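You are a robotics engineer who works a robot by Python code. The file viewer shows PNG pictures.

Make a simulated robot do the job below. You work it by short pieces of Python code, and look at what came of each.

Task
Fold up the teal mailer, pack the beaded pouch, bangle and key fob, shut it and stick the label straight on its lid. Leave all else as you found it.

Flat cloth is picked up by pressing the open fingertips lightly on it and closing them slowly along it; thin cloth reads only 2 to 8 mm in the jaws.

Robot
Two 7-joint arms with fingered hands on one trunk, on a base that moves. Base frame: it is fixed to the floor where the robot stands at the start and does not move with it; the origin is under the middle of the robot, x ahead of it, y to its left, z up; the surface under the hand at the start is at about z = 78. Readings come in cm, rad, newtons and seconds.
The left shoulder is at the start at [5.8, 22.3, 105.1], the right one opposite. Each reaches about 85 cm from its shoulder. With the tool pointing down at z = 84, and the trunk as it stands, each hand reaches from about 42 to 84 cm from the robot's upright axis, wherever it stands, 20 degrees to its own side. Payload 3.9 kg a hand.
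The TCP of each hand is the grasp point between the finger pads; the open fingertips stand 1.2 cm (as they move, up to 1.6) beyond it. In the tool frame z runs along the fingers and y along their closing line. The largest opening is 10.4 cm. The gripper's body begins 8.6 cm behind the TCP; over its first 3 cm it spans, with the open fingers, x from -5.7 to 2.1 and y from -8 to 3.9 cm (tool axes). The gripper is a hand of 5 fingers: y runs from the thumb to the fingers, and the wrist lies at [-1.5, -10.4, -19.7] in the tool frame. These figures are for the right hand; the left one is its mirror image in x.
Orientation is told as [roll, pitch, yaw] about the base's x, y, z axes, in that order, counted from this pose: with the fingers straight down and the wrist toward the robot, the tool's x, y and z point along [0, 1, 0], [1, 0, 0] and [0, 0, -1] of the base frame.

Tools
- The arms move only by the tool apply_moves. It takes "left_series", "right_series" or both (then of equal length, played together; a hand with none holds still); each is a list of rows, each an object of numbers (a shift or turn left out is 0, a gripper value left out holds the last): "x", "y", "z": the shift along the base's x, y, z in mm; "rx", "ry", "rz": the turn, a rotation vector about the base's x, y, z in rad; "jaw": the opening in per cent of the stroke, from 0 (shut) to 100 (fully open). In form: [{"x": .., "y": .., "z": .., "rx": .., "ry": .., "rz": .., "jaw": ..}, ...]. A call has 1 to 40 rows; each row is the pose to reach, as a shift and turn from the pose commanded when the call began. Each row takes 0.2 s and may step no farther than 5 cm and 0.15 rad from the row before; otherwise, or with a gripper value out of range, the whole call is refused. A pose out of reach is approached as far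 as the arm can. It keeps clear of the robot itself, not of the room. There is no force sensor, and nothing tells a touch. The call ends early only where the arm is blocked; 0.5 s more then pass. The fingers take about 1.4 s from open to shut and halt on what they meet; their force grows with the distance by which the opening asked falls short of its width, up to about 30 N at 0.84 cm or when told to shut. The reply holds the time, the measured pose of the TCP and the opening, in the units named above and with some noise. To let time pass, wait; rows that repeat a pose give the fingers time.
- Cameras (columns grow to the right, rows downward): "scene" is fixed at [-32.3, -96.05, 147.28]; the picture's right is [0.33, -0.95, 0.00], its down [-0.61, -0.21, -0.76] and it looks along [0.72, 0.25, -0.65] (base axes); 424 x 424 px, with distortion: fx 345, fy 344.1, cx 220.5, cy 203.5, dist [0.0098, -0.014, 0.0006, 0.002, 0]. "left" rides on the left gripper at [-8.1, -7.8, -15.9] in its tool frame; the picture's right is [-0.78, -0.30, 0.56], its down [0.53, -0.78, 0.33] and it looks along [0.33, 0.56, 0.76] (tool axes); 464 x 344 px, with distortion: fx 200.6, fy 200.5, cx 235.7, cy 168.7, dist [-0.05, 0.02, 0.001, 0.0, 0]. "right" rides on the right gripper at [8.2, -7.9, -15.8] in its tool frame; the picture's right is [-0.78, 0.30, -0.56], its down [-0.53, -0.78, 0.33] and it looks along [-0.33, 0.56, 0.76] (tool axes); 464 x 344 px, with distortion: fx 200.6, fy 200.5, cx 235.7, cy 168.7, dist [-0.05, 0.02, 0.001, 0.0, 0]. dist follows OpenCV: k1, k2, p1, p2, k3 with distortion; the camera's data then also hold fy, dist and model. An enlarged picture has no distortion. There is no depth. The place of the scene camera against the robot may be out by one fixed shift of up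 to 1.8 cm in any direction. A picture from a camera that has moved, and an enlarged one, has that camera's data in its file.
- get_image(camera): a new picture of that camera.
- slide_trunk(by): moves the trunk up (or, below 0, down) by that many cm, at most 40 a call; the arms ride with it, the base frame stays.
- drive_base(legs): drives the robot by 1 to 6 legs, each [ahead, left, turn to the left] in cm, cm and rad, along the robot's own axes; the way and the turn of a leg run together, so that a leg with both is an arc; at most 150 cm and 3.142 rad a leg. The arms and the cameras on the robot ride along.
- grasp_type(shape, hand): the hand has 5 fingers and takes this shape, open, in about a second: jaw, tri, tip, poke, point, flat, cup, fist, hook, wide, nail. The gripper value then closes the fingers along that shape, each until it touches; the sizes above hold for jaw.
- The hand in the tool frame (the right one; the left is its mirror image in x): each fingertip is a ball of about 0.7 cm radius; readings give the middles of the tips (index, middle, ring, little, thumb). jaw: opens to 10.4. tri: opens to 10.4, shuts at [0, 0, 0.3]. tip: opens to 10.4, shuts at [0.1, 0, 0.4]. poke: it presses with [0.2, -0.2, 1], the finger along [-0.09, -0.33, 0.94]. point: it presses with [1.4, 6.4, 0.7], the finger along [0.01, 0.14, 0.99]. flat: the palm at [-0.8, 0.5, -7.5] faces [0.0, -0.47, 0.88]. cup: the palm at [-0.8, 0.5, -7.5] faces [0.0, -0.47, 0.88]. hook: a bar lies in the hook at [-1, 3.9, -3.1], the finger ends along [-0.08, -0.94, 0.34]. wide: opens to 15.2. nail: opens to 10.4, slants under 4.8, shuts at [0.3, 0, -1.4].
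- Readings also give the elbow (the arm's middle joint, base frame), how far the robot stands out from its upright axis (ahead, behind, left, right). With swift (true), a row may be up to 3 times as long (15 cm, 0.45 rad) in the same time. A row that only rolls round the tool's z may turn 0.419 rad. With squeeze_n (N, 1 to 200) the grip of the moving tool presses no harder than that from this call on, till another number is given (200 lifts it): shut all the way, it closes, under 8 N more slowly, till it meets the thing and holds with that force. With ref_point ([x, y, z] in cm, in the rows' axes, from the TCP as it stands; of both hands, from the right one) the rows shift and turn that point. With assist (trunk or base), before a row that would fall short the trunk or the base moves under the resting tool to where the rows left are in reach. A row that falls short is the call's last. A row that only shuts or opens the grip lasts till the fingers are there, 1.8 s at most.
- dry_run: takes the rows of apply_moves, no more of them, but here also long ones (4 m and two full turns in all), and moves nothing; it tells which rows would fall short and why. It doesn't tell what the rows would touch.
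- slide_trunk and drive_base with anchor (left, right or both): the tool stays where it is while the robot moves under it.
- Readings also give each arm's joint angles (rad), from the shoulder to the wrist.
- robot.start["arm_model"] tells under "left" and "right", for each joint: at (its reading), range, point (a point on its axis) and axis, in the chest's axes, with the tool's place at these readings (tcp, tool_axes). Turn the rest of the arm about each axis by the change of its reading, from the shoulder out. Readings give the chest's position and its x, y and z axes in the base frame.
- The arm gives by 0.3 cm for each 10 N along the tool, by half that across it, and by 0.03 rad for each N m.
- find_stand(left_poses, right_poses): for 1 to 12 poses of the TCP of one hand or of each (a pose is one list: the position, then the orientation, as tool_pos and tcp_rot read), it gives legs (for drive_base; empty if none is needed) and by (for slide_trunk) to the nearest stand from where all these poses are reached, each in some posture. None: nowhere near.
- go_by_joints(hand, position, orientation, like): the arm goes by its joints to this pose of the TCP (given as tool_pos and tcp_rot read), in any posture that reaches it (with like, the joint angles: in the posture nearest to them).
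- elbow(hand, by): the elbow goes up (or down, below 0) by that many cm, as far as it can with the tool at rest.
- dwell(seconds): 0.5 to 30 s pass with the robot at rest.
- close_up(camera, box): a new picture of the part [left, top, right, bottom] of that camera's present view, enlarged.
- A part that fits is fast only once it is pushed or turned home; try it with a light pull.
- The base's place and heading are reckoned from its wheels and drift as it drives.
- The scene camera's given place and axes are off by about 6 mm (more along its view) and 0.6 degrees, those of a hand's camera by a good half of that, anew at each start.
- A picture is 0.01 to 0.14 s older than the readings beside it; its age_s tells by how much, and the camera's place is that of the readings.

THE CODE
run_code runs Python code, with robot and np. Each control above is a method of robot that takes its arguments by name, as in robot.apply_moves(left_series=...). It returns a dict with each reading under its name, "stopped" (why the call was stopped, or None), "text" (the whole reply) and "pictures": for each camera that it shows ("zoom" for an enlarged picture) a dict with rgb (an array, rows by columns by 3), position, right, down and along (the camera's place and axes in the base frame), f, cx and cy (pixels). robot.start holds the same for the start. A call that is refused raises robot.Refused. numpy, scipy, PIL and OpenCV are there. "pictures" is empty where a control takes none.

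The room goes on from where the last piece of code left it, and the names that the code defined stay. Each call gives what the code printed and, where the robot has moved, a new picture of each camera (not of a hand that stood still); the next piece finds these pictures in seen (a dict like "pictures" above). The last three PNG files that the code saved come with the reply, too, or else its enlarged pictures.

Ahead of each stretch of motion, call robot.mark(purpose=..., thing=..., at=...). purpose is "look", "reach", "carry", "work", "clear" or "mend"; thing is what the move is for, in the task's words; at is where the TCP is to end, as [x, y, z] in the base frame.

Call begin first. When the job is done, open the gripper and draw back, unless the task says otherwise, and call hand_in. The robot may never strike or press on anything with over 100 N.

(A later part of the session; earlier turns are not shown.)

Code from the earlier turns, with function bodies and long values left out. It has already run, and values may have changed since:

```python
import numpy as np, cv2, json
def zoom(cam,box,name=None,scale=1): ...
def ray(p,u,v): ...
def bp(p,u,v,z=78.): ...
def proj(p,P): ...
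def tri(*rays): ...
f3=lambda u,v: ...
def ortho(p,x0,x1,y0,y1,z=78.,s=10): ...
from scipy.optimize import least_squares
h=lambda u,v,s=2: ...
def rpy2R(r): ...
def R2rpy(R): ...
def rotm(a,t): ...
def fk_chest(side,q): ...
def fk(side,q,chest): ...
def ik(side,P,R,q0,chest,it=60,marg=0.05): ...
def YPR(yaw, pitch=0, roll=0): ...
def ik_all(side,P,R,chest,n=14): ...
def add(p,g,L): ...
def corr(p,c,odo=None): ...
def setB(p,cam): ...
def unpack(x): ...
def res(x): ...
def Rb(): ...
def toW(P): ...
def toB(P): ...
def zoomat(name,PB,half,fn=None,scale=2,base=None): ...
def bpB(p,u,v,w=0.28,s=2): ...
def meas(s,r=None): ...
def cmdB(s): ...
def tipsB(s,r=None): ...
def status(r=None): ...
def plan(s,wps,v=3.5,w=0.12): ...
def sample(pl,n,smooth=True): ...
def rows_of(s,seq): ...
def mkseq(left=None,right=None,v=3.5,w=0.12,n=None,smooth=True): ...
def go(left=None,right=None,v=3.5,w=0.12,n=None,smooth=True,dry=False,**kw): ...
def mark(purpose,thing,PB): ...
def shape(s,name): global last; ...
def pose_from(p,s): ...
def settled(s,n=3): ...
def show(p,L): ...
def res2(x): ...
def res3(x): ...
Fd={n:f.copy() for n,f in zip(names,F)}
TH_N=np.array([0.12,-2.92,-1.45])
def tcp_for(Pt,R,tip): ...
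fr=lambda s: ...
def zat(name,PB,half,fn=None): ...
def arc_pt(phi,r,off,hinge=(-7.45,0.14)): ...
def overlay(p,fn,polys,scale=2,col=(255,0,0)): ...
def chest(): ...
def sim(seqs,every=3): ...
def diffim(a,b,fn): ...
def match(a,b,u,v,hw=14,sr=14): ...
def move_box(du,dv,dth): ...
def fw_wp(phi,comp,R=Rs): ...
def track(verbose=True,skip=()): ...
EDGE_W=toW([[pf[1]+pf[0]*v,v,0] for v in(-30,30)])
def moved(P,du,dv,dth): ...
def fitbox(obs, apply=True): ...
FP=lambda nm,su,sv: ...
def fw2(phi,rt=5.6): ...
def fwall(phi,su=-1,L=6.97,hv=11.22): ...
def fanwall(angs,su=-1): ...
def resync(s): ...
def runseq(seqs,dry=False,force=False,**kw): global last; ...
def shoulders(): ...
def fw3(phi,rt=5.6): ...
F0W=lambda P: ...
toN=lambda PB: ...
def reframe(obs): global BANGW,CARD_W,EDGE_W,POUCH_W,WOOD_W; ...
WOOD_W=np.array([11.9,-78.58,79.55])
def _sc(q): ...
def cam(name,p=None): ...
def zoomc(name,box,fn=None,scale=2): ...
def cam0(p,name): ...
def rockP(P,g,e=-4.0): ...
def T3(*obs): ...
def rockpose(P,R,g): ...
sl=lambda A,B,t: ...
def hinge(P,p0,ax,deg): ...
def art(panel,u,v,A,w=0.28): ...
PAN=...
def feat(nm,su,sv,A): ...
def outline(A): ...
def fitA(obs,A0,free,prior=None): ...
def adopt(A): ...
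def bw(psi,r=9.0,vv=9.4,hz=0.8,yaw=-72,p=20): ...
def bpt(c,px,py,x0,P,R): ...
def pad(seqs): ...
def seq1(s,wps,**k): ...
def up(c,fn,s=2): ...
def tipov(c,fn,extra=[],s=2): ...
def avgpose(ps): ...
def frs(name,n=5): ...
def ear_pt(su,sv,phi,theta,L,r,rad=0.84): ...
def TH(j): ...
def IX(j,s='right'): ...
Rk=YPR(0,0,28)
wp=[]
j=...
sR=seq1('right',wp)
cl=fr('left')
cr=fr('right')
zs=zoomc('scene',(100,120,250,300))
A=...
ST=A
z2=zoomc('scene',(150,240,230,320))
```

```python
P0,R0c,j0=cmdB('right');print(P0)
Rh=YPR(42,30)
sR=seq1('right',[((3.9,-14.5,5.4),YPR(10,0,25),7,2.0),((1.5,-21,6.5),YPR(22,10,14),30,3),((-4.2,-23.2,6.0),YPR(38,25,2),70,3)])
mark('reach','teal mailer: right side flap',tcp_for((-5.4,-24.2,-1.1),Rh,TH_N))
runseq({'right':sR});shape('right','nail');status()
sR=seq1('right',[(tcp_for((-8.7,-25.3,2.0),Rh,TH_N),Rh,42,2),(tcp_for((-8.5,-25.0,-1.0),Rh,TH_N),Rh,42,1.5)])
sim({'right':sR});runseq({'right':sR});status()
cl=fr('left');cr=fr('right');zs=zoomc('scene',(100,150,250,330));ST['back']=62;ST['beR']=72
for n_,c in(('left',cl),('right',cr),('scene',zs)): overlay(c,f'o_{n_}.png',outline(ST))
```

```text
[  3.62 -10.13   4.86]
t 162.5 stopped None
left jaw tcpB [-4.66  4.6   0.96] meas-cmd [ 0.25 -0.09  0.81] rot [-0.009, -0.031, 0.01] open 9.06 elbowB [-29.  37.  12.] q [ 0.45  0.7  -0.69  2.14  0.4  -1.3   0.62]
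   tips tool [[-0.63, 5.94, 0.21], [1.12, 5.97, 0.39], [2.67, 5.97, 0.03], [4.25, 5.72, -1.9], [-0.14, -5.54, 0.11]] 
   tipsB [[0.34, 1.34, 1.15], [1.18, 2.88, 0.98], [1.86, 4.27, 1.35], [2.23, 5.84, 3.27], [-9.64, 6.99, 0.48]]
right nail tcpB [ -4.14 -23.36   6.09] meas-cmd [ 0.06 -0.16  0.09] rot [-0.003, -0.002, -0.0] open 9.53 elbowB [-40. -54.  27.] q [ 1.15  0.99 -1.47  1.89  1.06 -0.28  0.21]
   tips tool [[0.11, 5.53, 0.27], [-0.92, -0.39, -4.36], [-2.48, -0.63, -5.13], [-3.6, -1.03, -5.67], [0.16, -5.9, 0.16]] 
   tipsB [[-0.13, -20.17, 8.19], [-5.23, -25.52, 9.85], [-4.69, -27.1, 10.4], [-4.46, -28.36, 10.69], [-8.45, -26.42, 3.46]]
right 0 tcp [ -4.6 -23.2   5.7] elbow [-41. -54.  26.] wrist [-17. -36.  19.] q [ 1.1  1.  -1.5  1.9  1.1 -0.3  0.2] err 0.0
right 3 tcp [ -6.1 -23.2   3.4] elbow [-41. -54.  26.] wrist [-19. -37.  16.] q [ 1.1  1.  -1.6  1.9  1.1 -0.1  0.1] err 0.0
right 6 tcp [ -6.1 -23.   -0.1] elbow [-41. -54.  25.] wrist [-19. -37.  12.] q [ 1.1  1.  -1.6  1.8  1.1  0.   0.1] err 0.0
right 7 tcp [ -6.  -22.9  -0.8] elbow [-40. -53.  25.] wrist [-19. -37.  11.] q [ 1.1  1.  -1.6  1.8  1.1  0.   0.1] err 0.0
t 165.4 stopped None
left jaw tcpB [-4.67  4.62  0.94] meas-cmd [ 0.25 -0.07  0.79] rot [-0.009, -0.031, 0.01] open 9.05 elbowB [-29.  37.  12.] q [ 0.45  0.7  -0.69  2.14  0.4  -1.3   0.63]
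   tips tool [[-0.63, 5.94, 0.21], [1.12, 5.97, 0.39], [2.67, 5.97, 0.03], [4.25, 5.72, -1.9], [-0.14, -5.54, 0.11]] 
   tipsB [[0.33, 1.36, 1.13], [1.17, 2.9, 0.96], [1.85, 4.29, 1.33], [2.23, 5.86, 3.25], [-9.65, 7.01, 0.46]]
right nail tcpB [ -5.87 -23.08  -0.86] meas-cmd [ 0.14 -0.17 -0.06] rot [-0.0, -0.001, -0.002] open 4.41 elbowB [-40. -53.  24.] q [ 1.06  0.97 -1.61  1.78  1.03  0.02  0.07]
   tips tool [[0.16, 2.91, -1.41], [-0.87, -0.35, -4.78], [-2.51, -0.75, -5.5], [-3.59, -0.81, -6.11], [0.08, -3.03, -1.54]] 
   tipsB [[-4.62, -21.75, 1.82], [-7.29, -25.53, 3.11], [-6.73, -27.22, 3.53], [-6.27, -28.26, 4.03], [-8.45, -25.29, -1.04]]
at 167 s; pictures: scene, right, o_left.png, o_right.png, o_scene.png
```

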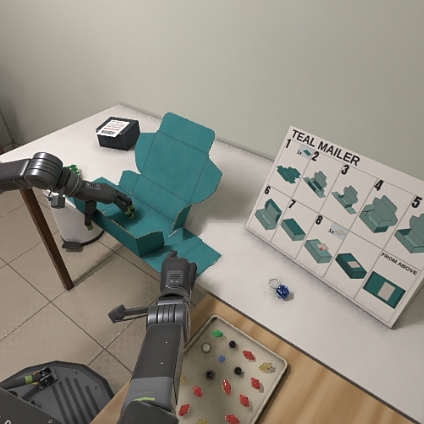

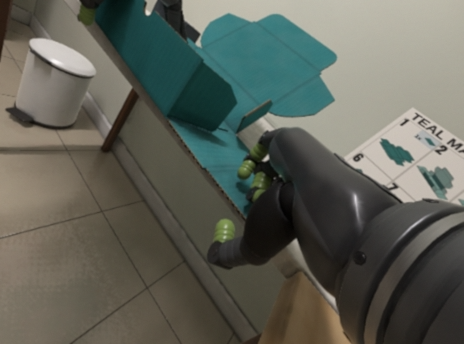

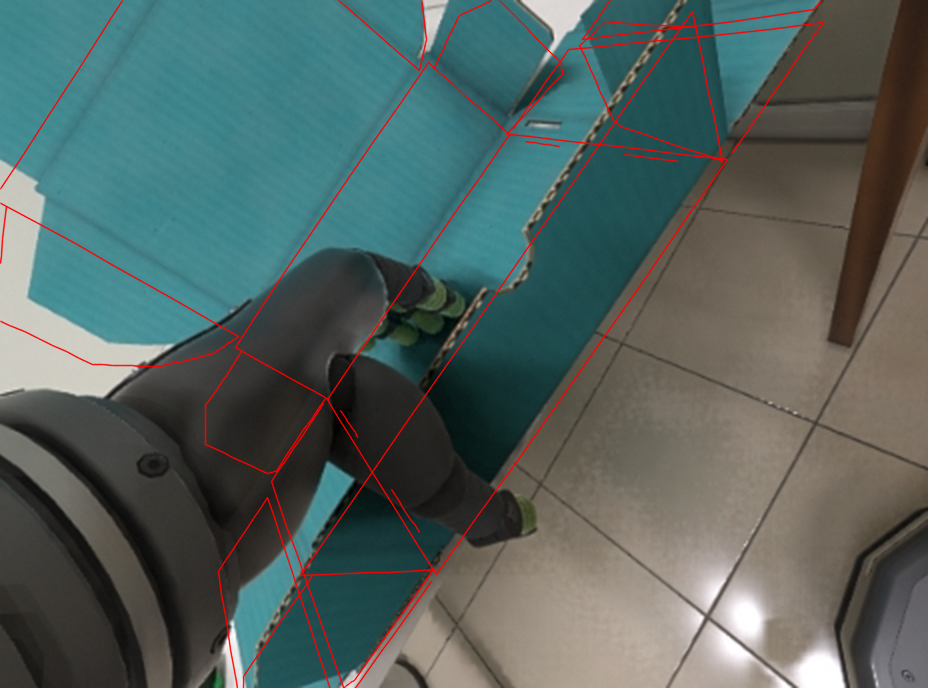

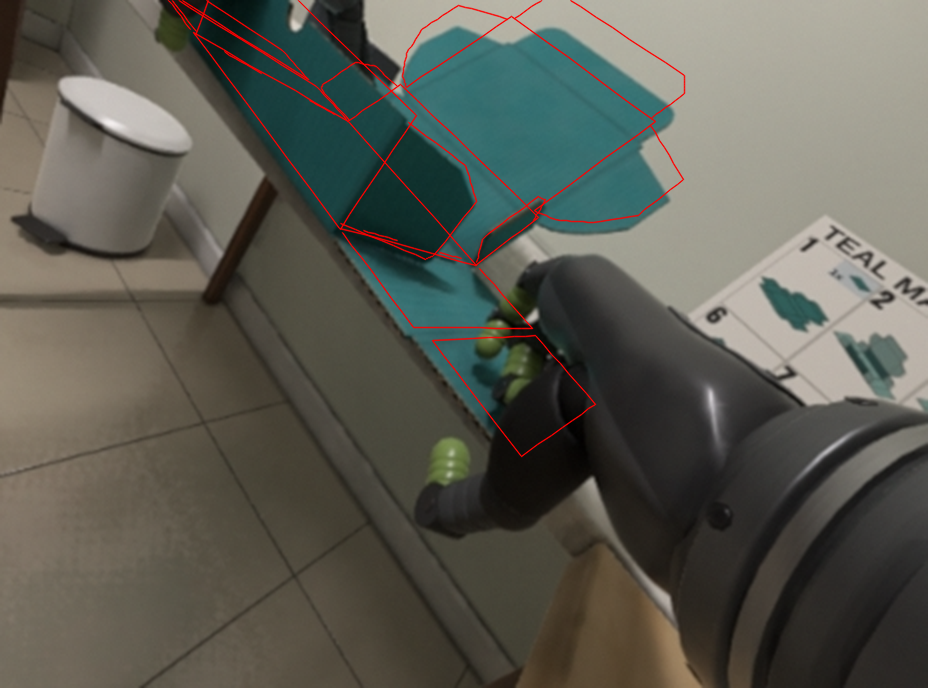

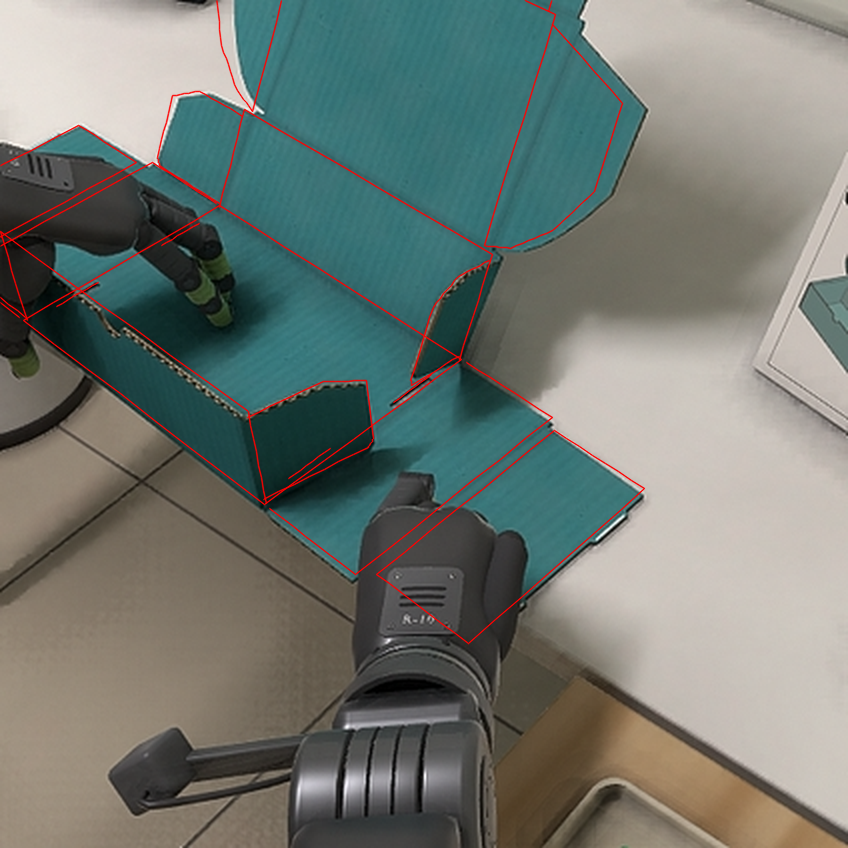

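```python
ST['back']=56
def THN(j): return np.array([0.1,-0.75-0.052*j,-1.5])
def IXN(j): return np.array([0.14,0.7+0.052*j,-1.4])
def side_pt(sv,g,rho,u,rad=0.85):
    g=np.radians(g);return np.array([u,sv*(11.6+rho*np.cos(g)+rad*np.sin(g)),0.14+rho*np.sin(g)-rad*np.cos(g)])
wp=[(tcp_for((-5.5,-24.4,-1.05),Rh,THN(42)),Rh,42,1.3)]
for g_,u_,yw,j,vv in((4,-5.4,42,42,0.8),(14,-5.3,44,42,1.0),(30,-4.6,52,42,1.6),(50,-3.0,64,38,1.8),(70,-1.5,74,32,1.8),(88,-1.0,78,30,1.3)):
    R_=YPR(yw,30);wp.append((tcp_for(side_pt(-1,g_,12.7,u_),R_,THN(j)),R_,j,vv))
sR=seq1('right',wp);sim({'right':sR})
mark('work','teal mailer: right side wall',sR[-1][0])
runseq({'right':sR});status()
cl=fr('left');cr=fr('right');zs=zoomc('scene',(100,130,250,310));A=dict(ST);A.update(oR=88,feR=88,beR=88)
for n_,c in(('left',cl),('right',cr),('scene',zs)): overlay(c,f'o_{n_}.png',outline(A))
```

```text
right 0 tcp [ -5.1 -22.7  -0.8] elbow [-39. -53.  25.] wrist [-18. -36.  11.] q [ 1.1  0.9 -1.7  1.7  1.   0.1  0.1] err 0.0
right 3 tcp [ -2.9 -22.2  -0.2] elbow [-37. -52.  26.] wrist [-16. -36.  12.] q [ 1.2  0.9 -1.7  1.7  1.1  0.1  0.1] err 0.0
right 6 tcp [ -2.9 -21.9   2.7] elbow [-36. -53.  30.] wrist [-15. -36.  15.] q [ 1.4  0.9 -1.9  1.7  1.1  0.1  0.2] err 0.0
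right 9 tcp [ -2.3 -19.8   7. ] elbow [-31. -49.  38.] wrist [-12. -36.  19.] q [ 1.8  0.7 -2.4  1.7  0.9  0.4  0.6] err 0.0
right 12 tcp [ -1.1 -16.   10.6] elbow [-27. -44.  43.] wrist [ -7. -34.  22.] q [ 1.9  0.5 -2.5  1.5  0.8  0.6  0.8] err 0.0
right 15 tcp [ -0.4 -12.   12.4] elbow [-25. -41.  44.] wrist [ -3. -31.  24.] q [ 1.9  0.4 -2.5  1.4  0.7  0.7  0.9] err 0.0
right 17 tcp [ -0.3 -10.2  12.7] elbow [-24. -39.  44.] wrist [ -3. -29.  25.] q [ 1.9  0.3 -2.5  1.4  0.7  0.8  0.9] err 0.0
t 172.5 stopped None
left jaw tcpB [-4.7   4.29  0.98] meas-cmd [ 0.21 -0.4   0.83] rot [-0.012, -0.03, 0.001] open 9.02 elbowB [-29.  36.  12.] q [ 0.45  0.7  -0.7   2.14  0.41 -1.29  0.63]
   tips tool [[-0.63, 5.94, 0.21], [1.09, 5.93, 0.4], [2.67, 5.97, 0.03], [4.25, 5.72, -1.9], [0.02, -5.62, 0.05]] 
   tipsB [[0.28, 0.98, 1.17], [1.07, 2.51, 0.99], [1.82, 3.9, 1.36], [2.21, 5.47, 3.28], [-9.66, 6.89, 0.56]]
right nail tcpB [ -0.05 -10.29  12.69] meas-cmd [ 0.28 -0.07  0.04] rot [-0.001, -0.002, -0.003] open 3.19 elbowB [-25. -43.  40.] q [ 1.82  0.44 -2.23  1.4   0.32  0.66  1.2 ]
   tips tool [[0.24, 2.29, -1.35], [-0.86, -0.38, -4.34], [-2.51, -0.75, -5.5], [-3.59, -0.81, -6.11], [-0.01, -2.35, -1.48]] 
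   tipsB [[-0.02, -8.96, 15.01], [0.26, -12.91, 16.27], [1.68, -14.14, 17.09], [2.66, -14.71, 17.59], [-0.63, -13.0, 12.8]]
at 174 s; pictures: scene, right, o_left.png, o_right.png, o_scene.png
```

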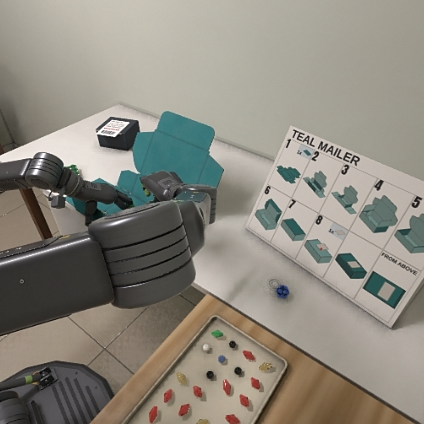

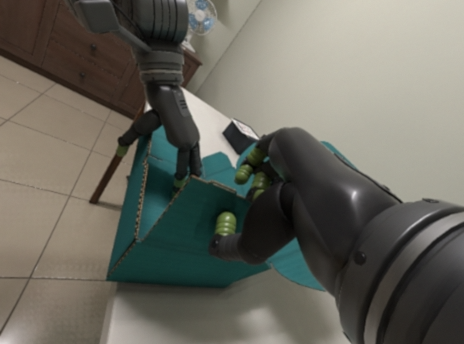

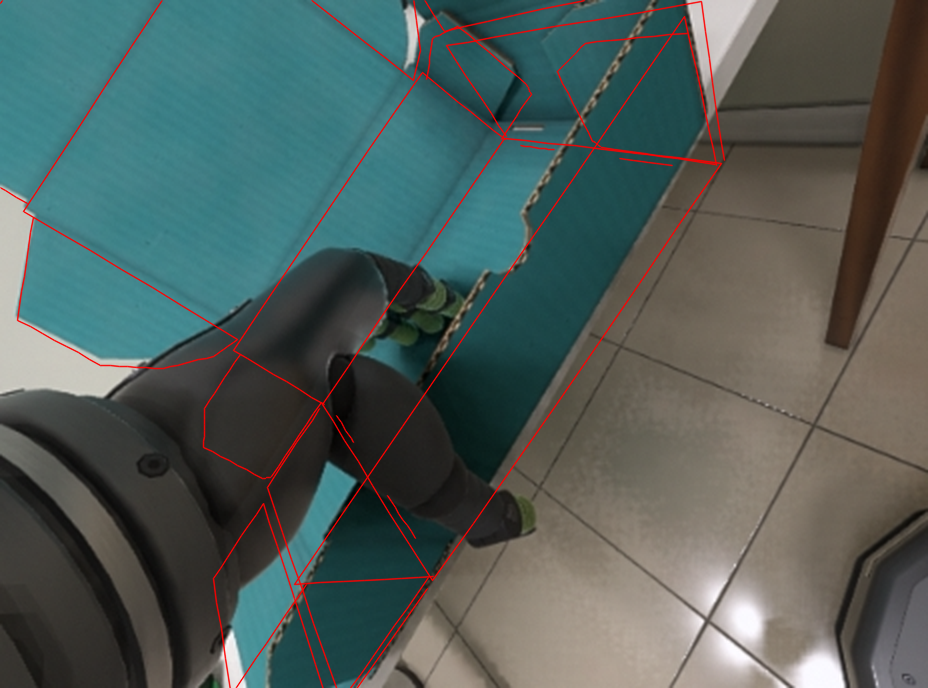

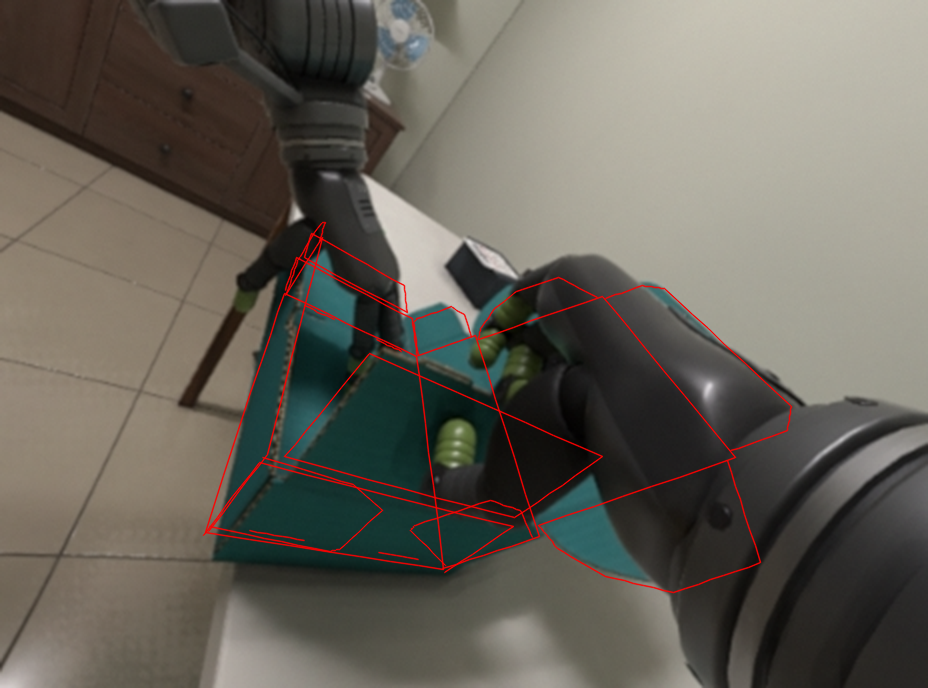

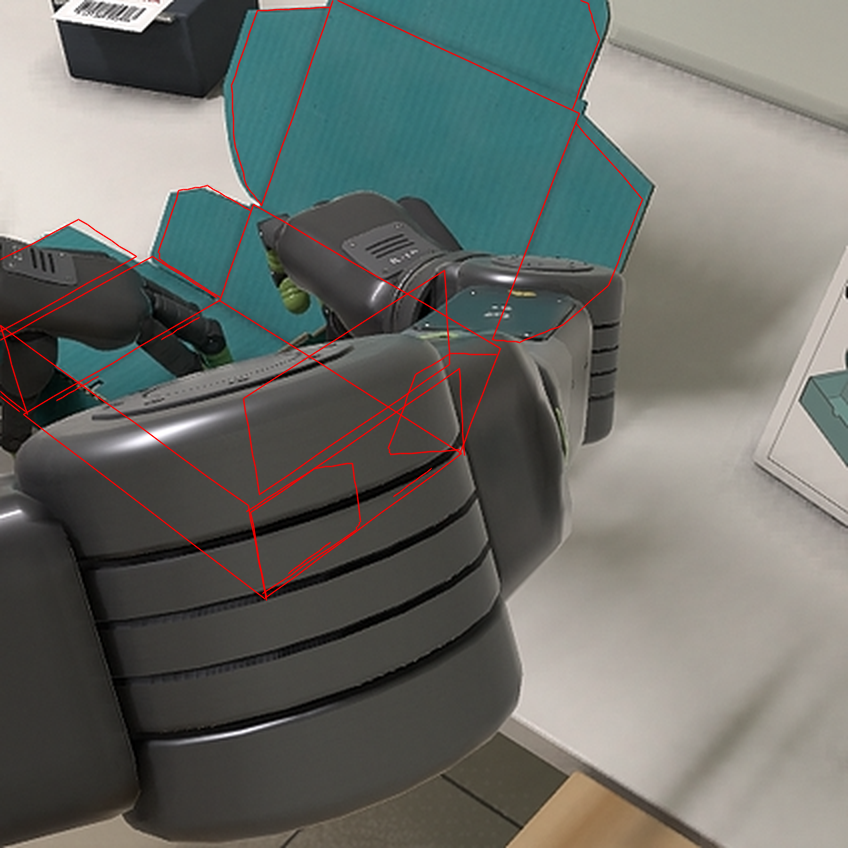

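```python
Fd['ob']=np.array([7.48,11.7]);PAN['ob']='outer'
oR_=[(cr,'ob',-1,-1,218,556),(cr,'inn',-1,-1,383,349),(cr,'out',-1,-1,272,482),(cr,'ob',1,-1,452,571),(cr,'ear',1,1,455,303),(cr,'notch',-1,-1,289,377)]
oL_=[(cl,'slotA',1,-1,514,129),(cl,'slotB',1,-1,542,129),(cl,'notch',-1,-1,523,213),(cl,'notch',-1,1,484,271),(cl,'dust1',1,1,20,318),(cl,'ear',1,-1,443,14),(cl,'earB',1,-1,514,65),(cl,'slit',-1,-1,707,118)]
oS_=[(zs,'dust1',1,-1,655,187),(zs,'dust1',1,1,248,11),(zs,'ear',1,1,171,193)]
A1=fitA(oR_[:5]+oS_,A,['x','y','yaw','back','oR'])
A2=fitA(oL_+oS_,A,['x','y','yaw','back','front','beR'])
A=fitA(oR_[:5]+oL_+oS_,A,['x','y','yaw','back','front','beR','oR'])
for n_,c in(('left',cl),('right',cr)): overlay(c,f'o_{n_}.png',outline(A))
zl=zoomc('left',(180,0,380,148),'c1.png')
```

```text
{'x': 0.25, 'y': -0.41, 'yaw': 2.82, 'back': 55.01, 'oR': 93.05} res [0.11 0.18 0.52 0.2  1.05 0.26 0.08 0.06]
{'x': 0.79, 'y': -1.47, 'yaw': 5.02, 'back': 55.27, 'front': 92.01, 'beR': 88.27} res [0.22 0.16 0.05 0.1  0.38 0.26 0.1  0.24 0.67 0.24 0.39]
{'x': 0.39, 'y': -1.26, 'yaw': 4.42, 'back': 54.78, 'front': 94.01, 'beR': 88.11, 'oR': 99.25} res [0.98 0.36 0.55 0.88 1.24 0.36 0.42 0.25 0.22 0.49 0.4  0.29 0.48 0.38 0.34 0.44]
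at 176 s; pictures: o_left.png, o_right.png, c1.png
```

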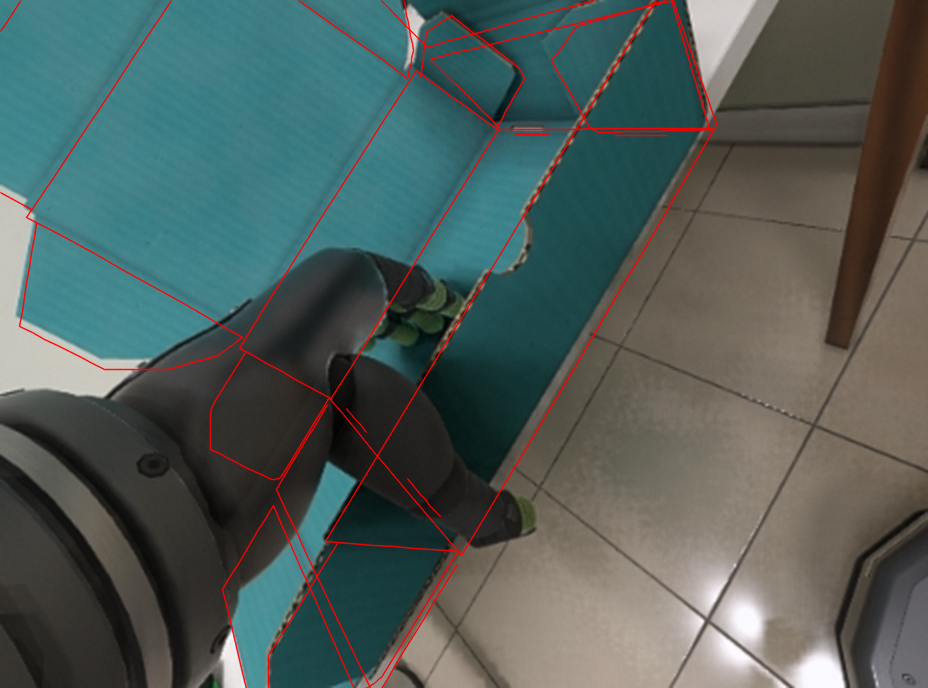

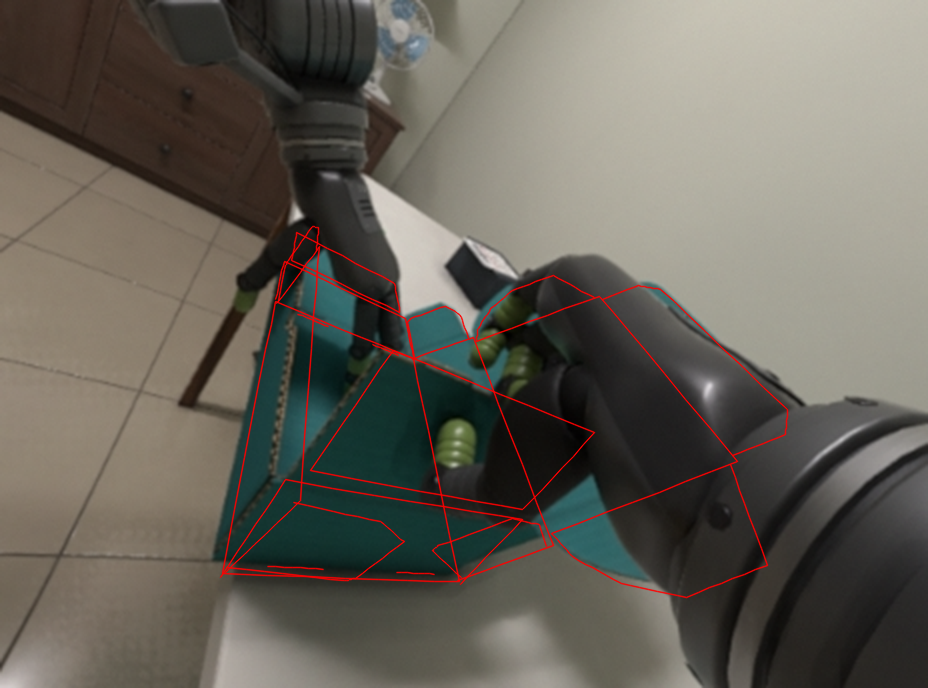

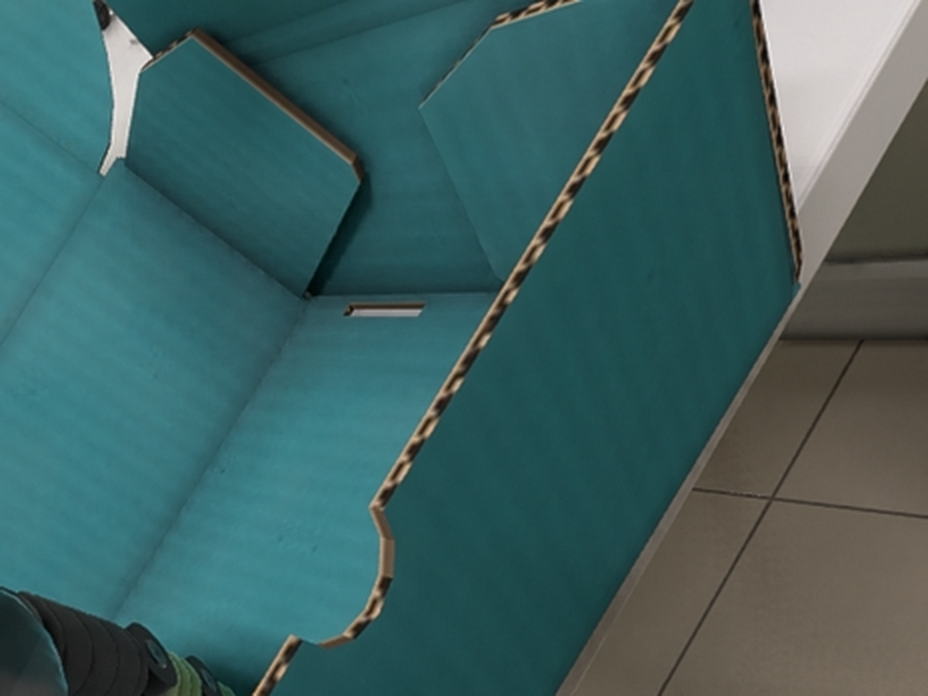

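```python
zr=zoomc('right',(90,150,290,298),'c1.png')
```

```text
at 178 s; pictures: c1.png
```

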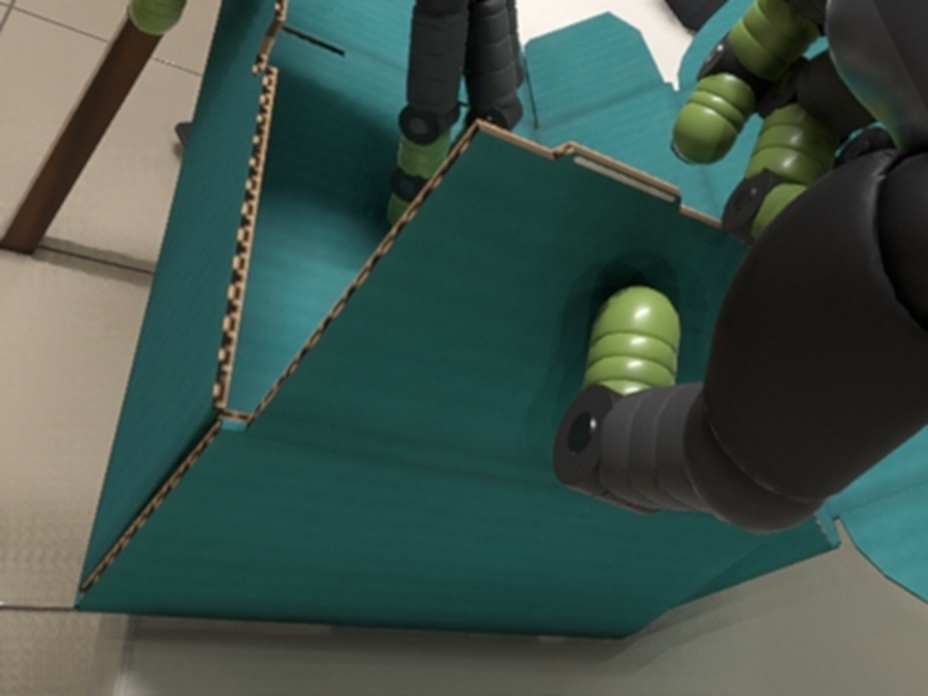

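```python
def fitG(obs,A0,free,pw=0.002,prior={}):
    def f(x):
        A=dict(A0);A.update(zip(free,x));o=[]
        for c,pn,u,v,w,px,py in obs:
            P=toW(art(pn,u,v,A,w));o+=list((proj(c,P)[0]-h(px,py))/c['f']*np.dot(P-c['position'],c['along']))
        o+=[(A[k]-A0.get(k,0))*prior.get(k,pw) for k in free]
        return np.array(o)
    s_=least_squares(f,[A0.get(k,0.) for k in free],loss='soft_l1',f_scale=0.15);A=dict(A0);A.update(zip(free,s_.x))
    print({k:round(float(A[k]),2) for k in free},'res',np.abs(s_.fun[:2*len(obs)]).reshape(-1,2).max(1).round(2));return A
ob=[(zr,'inner',-6.76,-26.09,0,480,128),(zr,'outer',-6.76,-18.6,0,247,428),(zr,'outer',-7.48,-18.6,0,222,427),(zr,'outer',-7.48,-11.7,0,84,600),(zr,'outer',7.48,-11.6,0,627,637),(zr,'inner',-5.35,-26.09,0,556,158),(zr,'inner',-2.45,-26.09,0,680,212),
 (zr,'front',-14.41,-11.22,.14,220,408),(zr,'front',-14.41,-1.13,.14,270,68),(zr,'base',-2.38,10.86,.28,344,53),(zr,'base',-5.41,10.86,.28,287,30),(zr,'back',14.41,-11.22,0,839,546)]
A0=dict(ST);A0.update(oR=88,feR=88,beR=88,x=0.3,y=-0.6,yaw=3)
B1=fitG(ob,A0,['x','y','yaw','oR','front','back'])
B2=fitG(ob,A0,['x','y','z','yaw','roll','oR','sR','front','back'])
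overlay(zr,'c1.png',outline(B2));print(toB(pose_from(seen['right'],'right')[0]),cmdB('right')[0])
```

```text
{'x': 0.59, 'y': -0.64, 'yaw': 3.62, 'oR': 94.07, 'front': 88.39, 'back': 53.28} res [0.11 0.36 0.35 0.17 0.07 0.1  0.05 0.07 0.04 0.12 0.43 0.02]
{'x': 0.64, 'y': -0.58, 'z': -0.02, 'yaw': 3.42, 'roll': -0.14, 'oR': 90.38, 'sR': 7.19, 'front': 88.18, 'back': 52.53} res [0.04 0.33 0.06 0.09 0.03 0.08 0.07 0.17 0.06 0.18 0.36 0.01]
[ -0.17 -10.11  12.69] [ -0.33 -10.22  12.66]
at 178 s; pictures: c1.png
```

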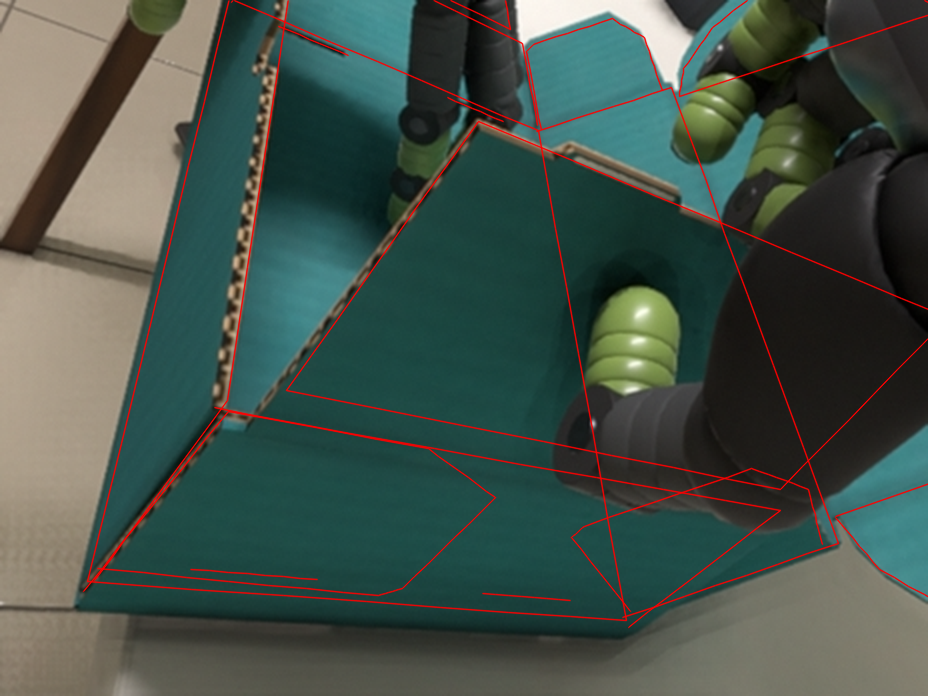

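```python
B2.update(z=0,roll=0);adopt(B2);ST=B2
P0,R0c,j0=cmdB('right');print(P0+R0c@THN(30), cmdB('left')[0])
def roll_pt(sv,psi,rho,u,rad=0.85):
    g=np.radians(psi);return np.array([u,sv*(11.6-rho*np.sin(g)+rad*np.cos(g)),7.14+rho*np.cos(g)+rad*np.sin(g)])
wp=[]
for ps,pt in((20,27),(38,23),(55,18)):
    R_=YPR(77,pt);wp.append((tcp_for(roll_pt(-1,ps,5.6,-2.0),R_,THN(30)),R_,30,0.9))
sR=seq1('right',wp)
mark('work','teal mailer: right inner wall',sR[-1][0])
runseq({'right':sR});status()
cl=fr('left');cr=fr('right');A=dict(ST);A.update(sR=55)
for n_,c in(('left',cl),('right',cr)): overlay(c,f'o_{n_}.png',outline(A))
zl=zoomc('left',(180,0,380,148),'c1.png')
```

```text
[ -2.37 -12.19  12.8 ] [-5.23  5.59  0.15]
t 181.0 stopped None
left jaw tcpB [-5.11  5.23  0.85] meas-cmd [ 0.12 -0.37  0.7 ] rot [-0.017, -0.033, 0.001] open 9.44 elbowB [-27.  39.  12.] q [ 0.45  0.71 -0.7   2.14  0.41 -1.29  0.63]
   tips tool [[-0.63, 5.94, 0.21], [1.12, 5.83, 0.34], [2.67, 5.97, 0.03], [4.25, 5.72, -1.9], [-0.14, -5.92, 0.1]] 
   tipsB [[-0.34, 1.63, 1.07], [0.48, 3.18, 0.94], [1.37, 4.45, 1.26], [1.85, 6.0, 3.17], [-10.24, 8.14, 0.33]]
right nail tcpB [-1.13 -4.99 10.4 ] meas-cmd [ 0.18 -0.06  0.07] rot [0.002, 0.002, 0.002] open 3.1 elbowB [-25. -35.  42.] q [ 1.88  0.23 -2.32  1.35  0.21  0.58  1.4 ]
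   tips tool [[0.24, 2.29, -1.35], [-0.96, -0.45, -4.71], [-2.51, -0.75, -5.5], [-3.59, -0.81, -6.11], [0.24, -2.47, -1.52]] 
   tipsB [[-0.96, -3.22, 12.4], [-0.6, -7.05, 14.74], [0.79, -7.91, 15.39], [1.79, -8.39, 15.95], [-1.99, -7.68, 11.08]]
at 184 s; pictures: scene, right, left, o_left.png, o_right.png, c1.png
```

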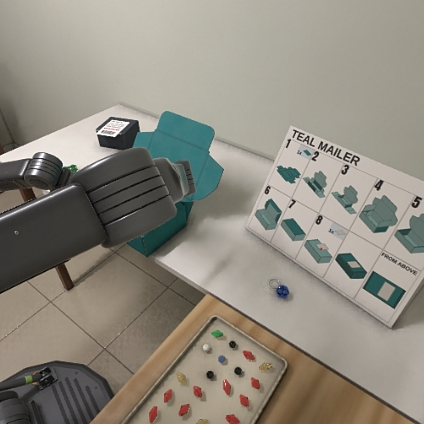

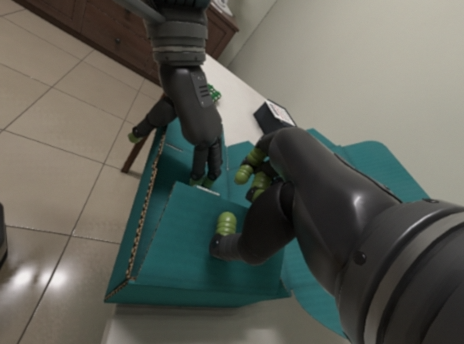

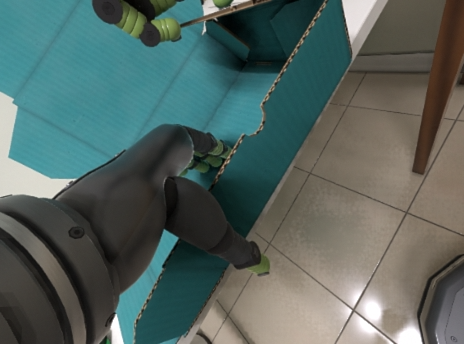

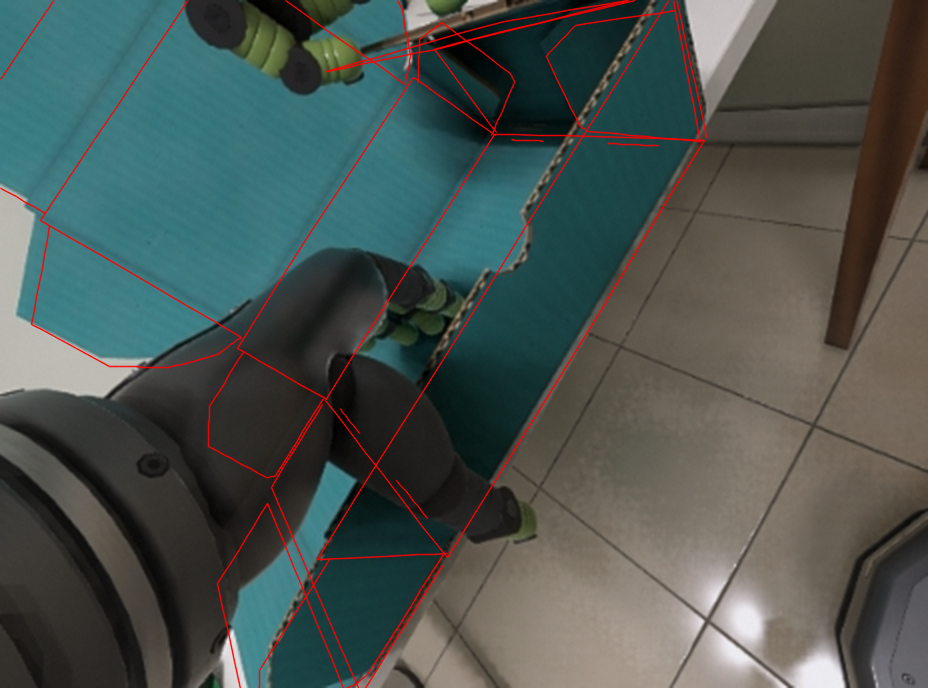

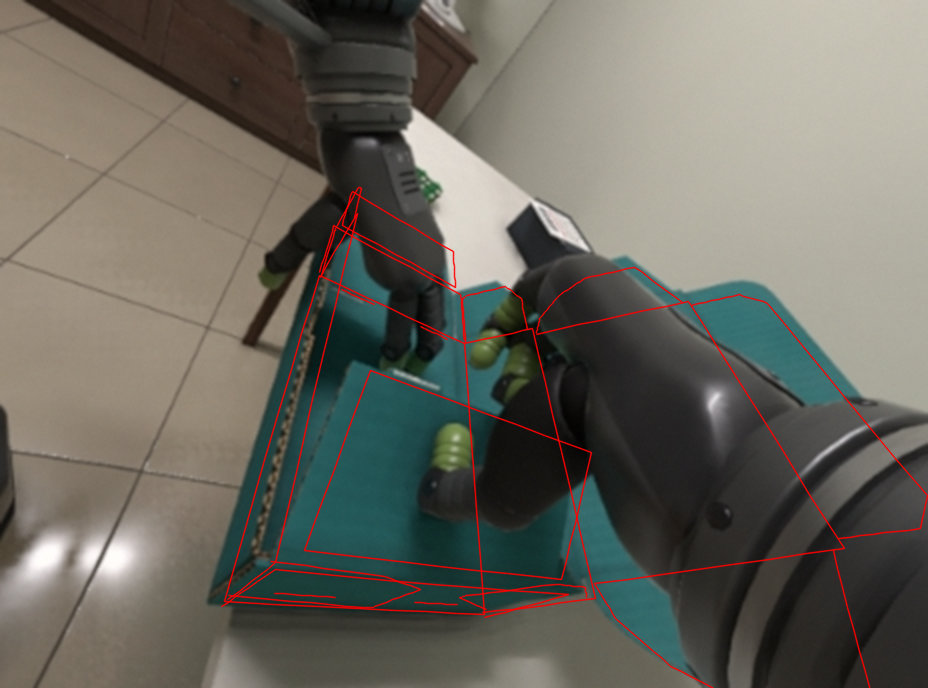

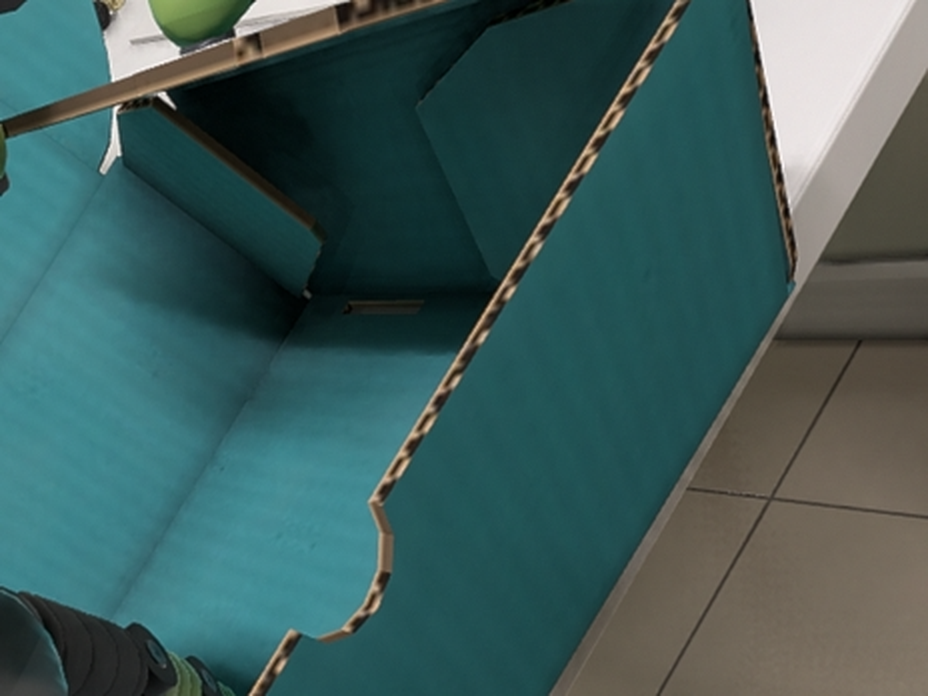

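```python
zr=zoomc('right',(90,165,290,313),'c1.png')
```

```text
at 184 s; pictures: c1.png
```

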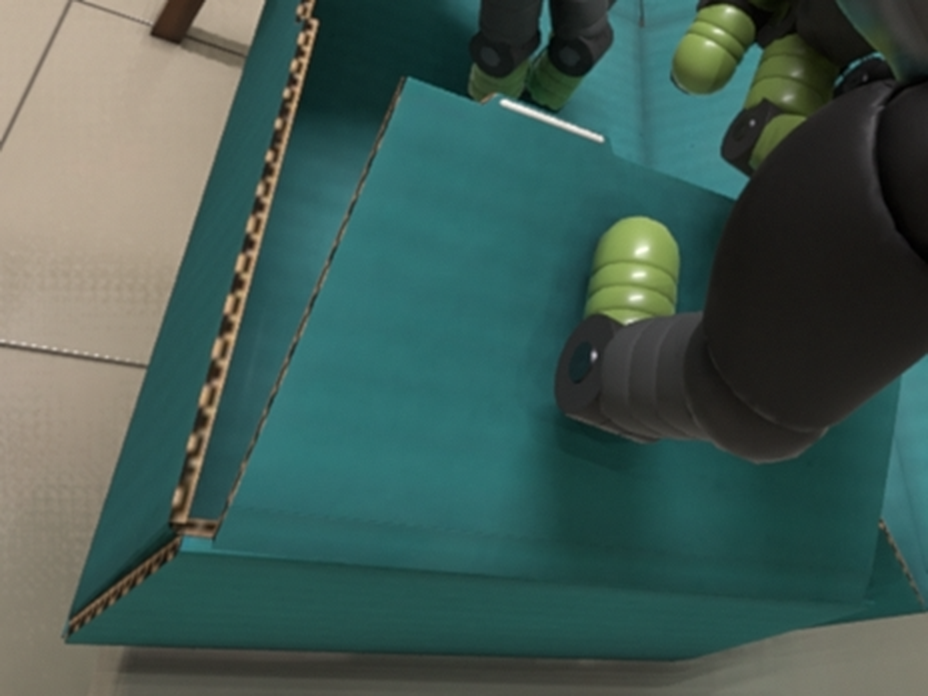

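```python
ob=[(zr,'inner',-6.76,-26.09,0,408,77),(zr,'outer',-6.76,-18.6,0,216,549),(zr,'outer',-7.48,-18.6,0,183,548),(zr,'outer',-7.48,-11.7,0,68,638),(zr,'outer',7.48,-11.6,0,680,660),(zr,'inner',-5.35,-26.09,0,482,102),(zr,'inner',-2.45,-26.09,0,613,152),
 (zr,'front',-14.41,-11.22,.14,179,522),(zr,'front',-14.41,-1.13,.14,311,20),(zr,'inner',-6.76,-19.4,0,232,505),(zr,'inner',6.76,-19.4,0,868,568),(zr,'outer',6.76,-18.6,0,864,601)]
A0=dict(ST);A0.update(oR=93,sR=50,iR=3)
B1=fitG(ob,A0,['x','y','yaw','oR','sR','iR','front'])
overlay(zr,'c1.png',outline(B1));print(toB(pose_from(seen['right'],'right')[0]),cmdB('right')[0])
```

```text
{'x': -0.17, 'y': 0.04, 'yaw': 0.39, 'oR': 90.95, 'sR': 31.72, 'iR': 27.2, 'front': 88.79} res [0.05 0.2  0.06 0.16 0.07 0.08 0.07 0.1  0.07 0.38 0.03 0.42]
[-1.11 -4.69 10.4 ] [-1.3  -4.93 10.34]
at 184 s; pictures: c1.png
```

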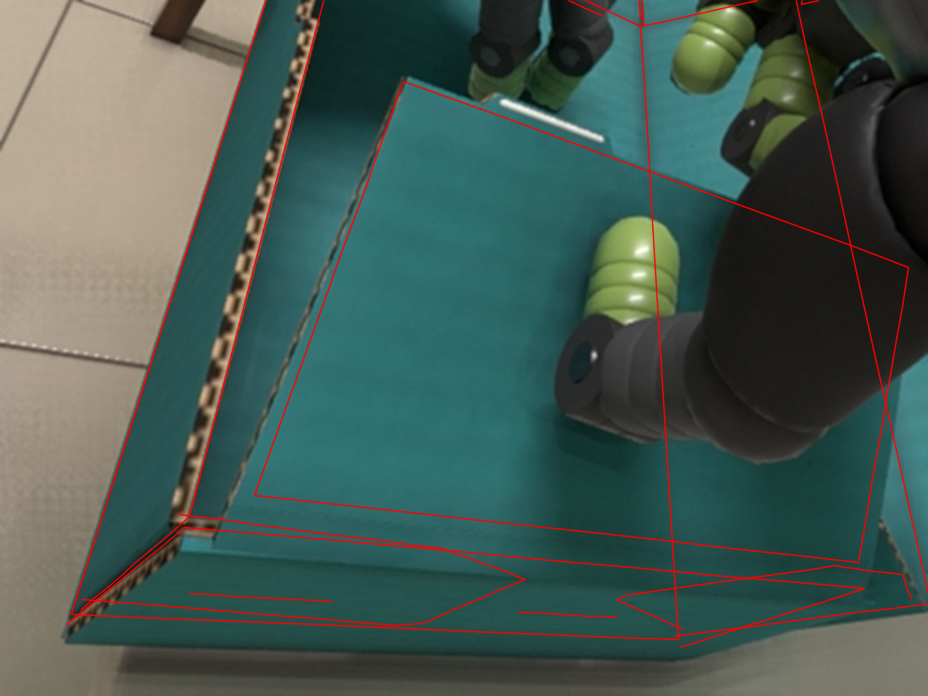

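```python
def IXn(j):
    z=np.interp(j,[46,72],[-1.4,0.27]);return np.array([0.13,np.interp(j,[0,46,100],[0.7,3.1,5.55]),z])
Ra=YPR(82,18);pT=roll_pt(-1,72,4.7,-1.8)
Pa=tcp_for(pT,Ra,THN(0));pI=Pa+Ra@IXn(0);print(pT,pI)
wp=[(tcp_for(roll_pt(-1,66,5.0,-1.9),YPR(80,20),THN(20)),YPR(80,20),20,0.8),(Pa,Ra,0,0.6)]
s1=seq1('right',wp);s1=s1+[s1[-1]]
for j in(8,17,26,35,44,52,60,68,76,84,92,100):
    R_=YPR(82+6*j/100,np.interp(j,[0,17,100],[18,12,12]));s1.append((tcp_for(pI+[0,0,0.05],R_,IXn(j)),R_,j))
s1.append(s1[-1])
sim({'right':s1})
mark('work','teal mailer: right inner wall',s1[-1][0])
runseq({'right':s1});status()
cl=fr('left');cr=fr('right');A=dict(ST);A.update(sR=60,iR=14)
for n_,c in(('left',cl),('right',cr)): overlay(c,f'o_{n_}.png',outline(A))
```

```text
[-1.8  -7.39  9.4 ] [-1.63 -5.99  9.75]
right 0 tcp [-1.3 -5.   9.9] elbow [-25. -35.  41.] wrist [ -3. -21.  25.] q [ 1.9  0.2 -2.3  1.4  0.2  0.6  1.4] err 0.0
right 3 tcp [-1.5 -6.   8.3] elbow [-25. -35.  40.] wrist [ -2. -22.  24.] q [ 1.8  0.2 -2.3  1.3  0.2  0.7  1.3] err 0.0
right 6 tcp [-1.6 -6.7  8.2] elbow [-24. -34.  41.] wrist [ -2. -22.  24.] q [ 1.8  0.2 -2.4  1.3  0.2  0.7  1.4] err 0.0
right 9 tcp [-1.7 -8.2  7.9] elbow [-24. -34.  42.] wrist [ -2. -23.  25.] q [ 1.9  0.2 -2.4  1.3  0.1  0.7  1.4] err 0.0
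right 12 tcp [-1.8 -9.5  8.5] elbow [-25. -34.  42.] wrist [ -1. -24.  26.] q [ 1.9  0.2 -2.4  1.2  0.1  0.8  1.4] err 0.0
right 15 tcp [ -1.8 -10.8   9.1] elbow [-25. -35.  42.] wrist [ -1. -25.  26.] q [ 1.9  0.2 -2.4  1.2  0.1  0.8  1.4] err 0.0
right 18 tcp [ -1.7 -11.5   8.9] elbow [-25. -35.  42.] wrist [ -1. -26.  26.] q [ 1.9  0.2 -2.4  1.2  0.1  0.9  1.3] err 0.0
t 187.8 stopped None
left jaw tcpB [-5.12  5.23  0.8 ] meas-cmd [ 0.11 -0.36  0.65] rot [-0.014, -0.03, 0.0] open 9.45 elbowB [-27.  39.  12.] q [ 0.45  0.71 -0.7   2.13  0.41 -1.28  0.63]
   tips tool [[-0.63, 5.94, 0.21], [1.13, 5.92, 0.41], [2.67, 5.97, 0.03], [4.25, 5.72, -1.9], [0.02, -5.84, 0.01]] 
   tipsB [[-0.35, 1.63, 1.0], [0.55, 3.15, 0.8], [1.36, 4.45, 1.19], [1.85, 6.0, 3.1], [-10.1, 8.25, 0.4]]
right nail tcpB [ -1.4  -11.64   8.89] meas-cmd [ 0.29 -0.16 -0.02] rot [0.008, 0.003, -0.005] open 9.76 elbowB [-25. -37.  40.] q [ 1.8   0.29 -2.25  1.18 -0.1   0.88  1.46]
   tips tool [[0.1, 5.63, 0.28], [-0.96, -0.45, -4.71], [-2.51, -0.75, -5.5], [-3.59, -0.81, -6.11], [-0.07, -5.91, 0.24]] 
   tipsB [[-1.28, -6.08, 9.83], [-0.49, -13.13, 13.39], [1.05, -13.65, 14.1], [2.12, -13.88, 14.68], [-1.56, -17.35, 7.39]]
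at 189 s; pictures: scene, right, left, o_left.png, o_right.png
```

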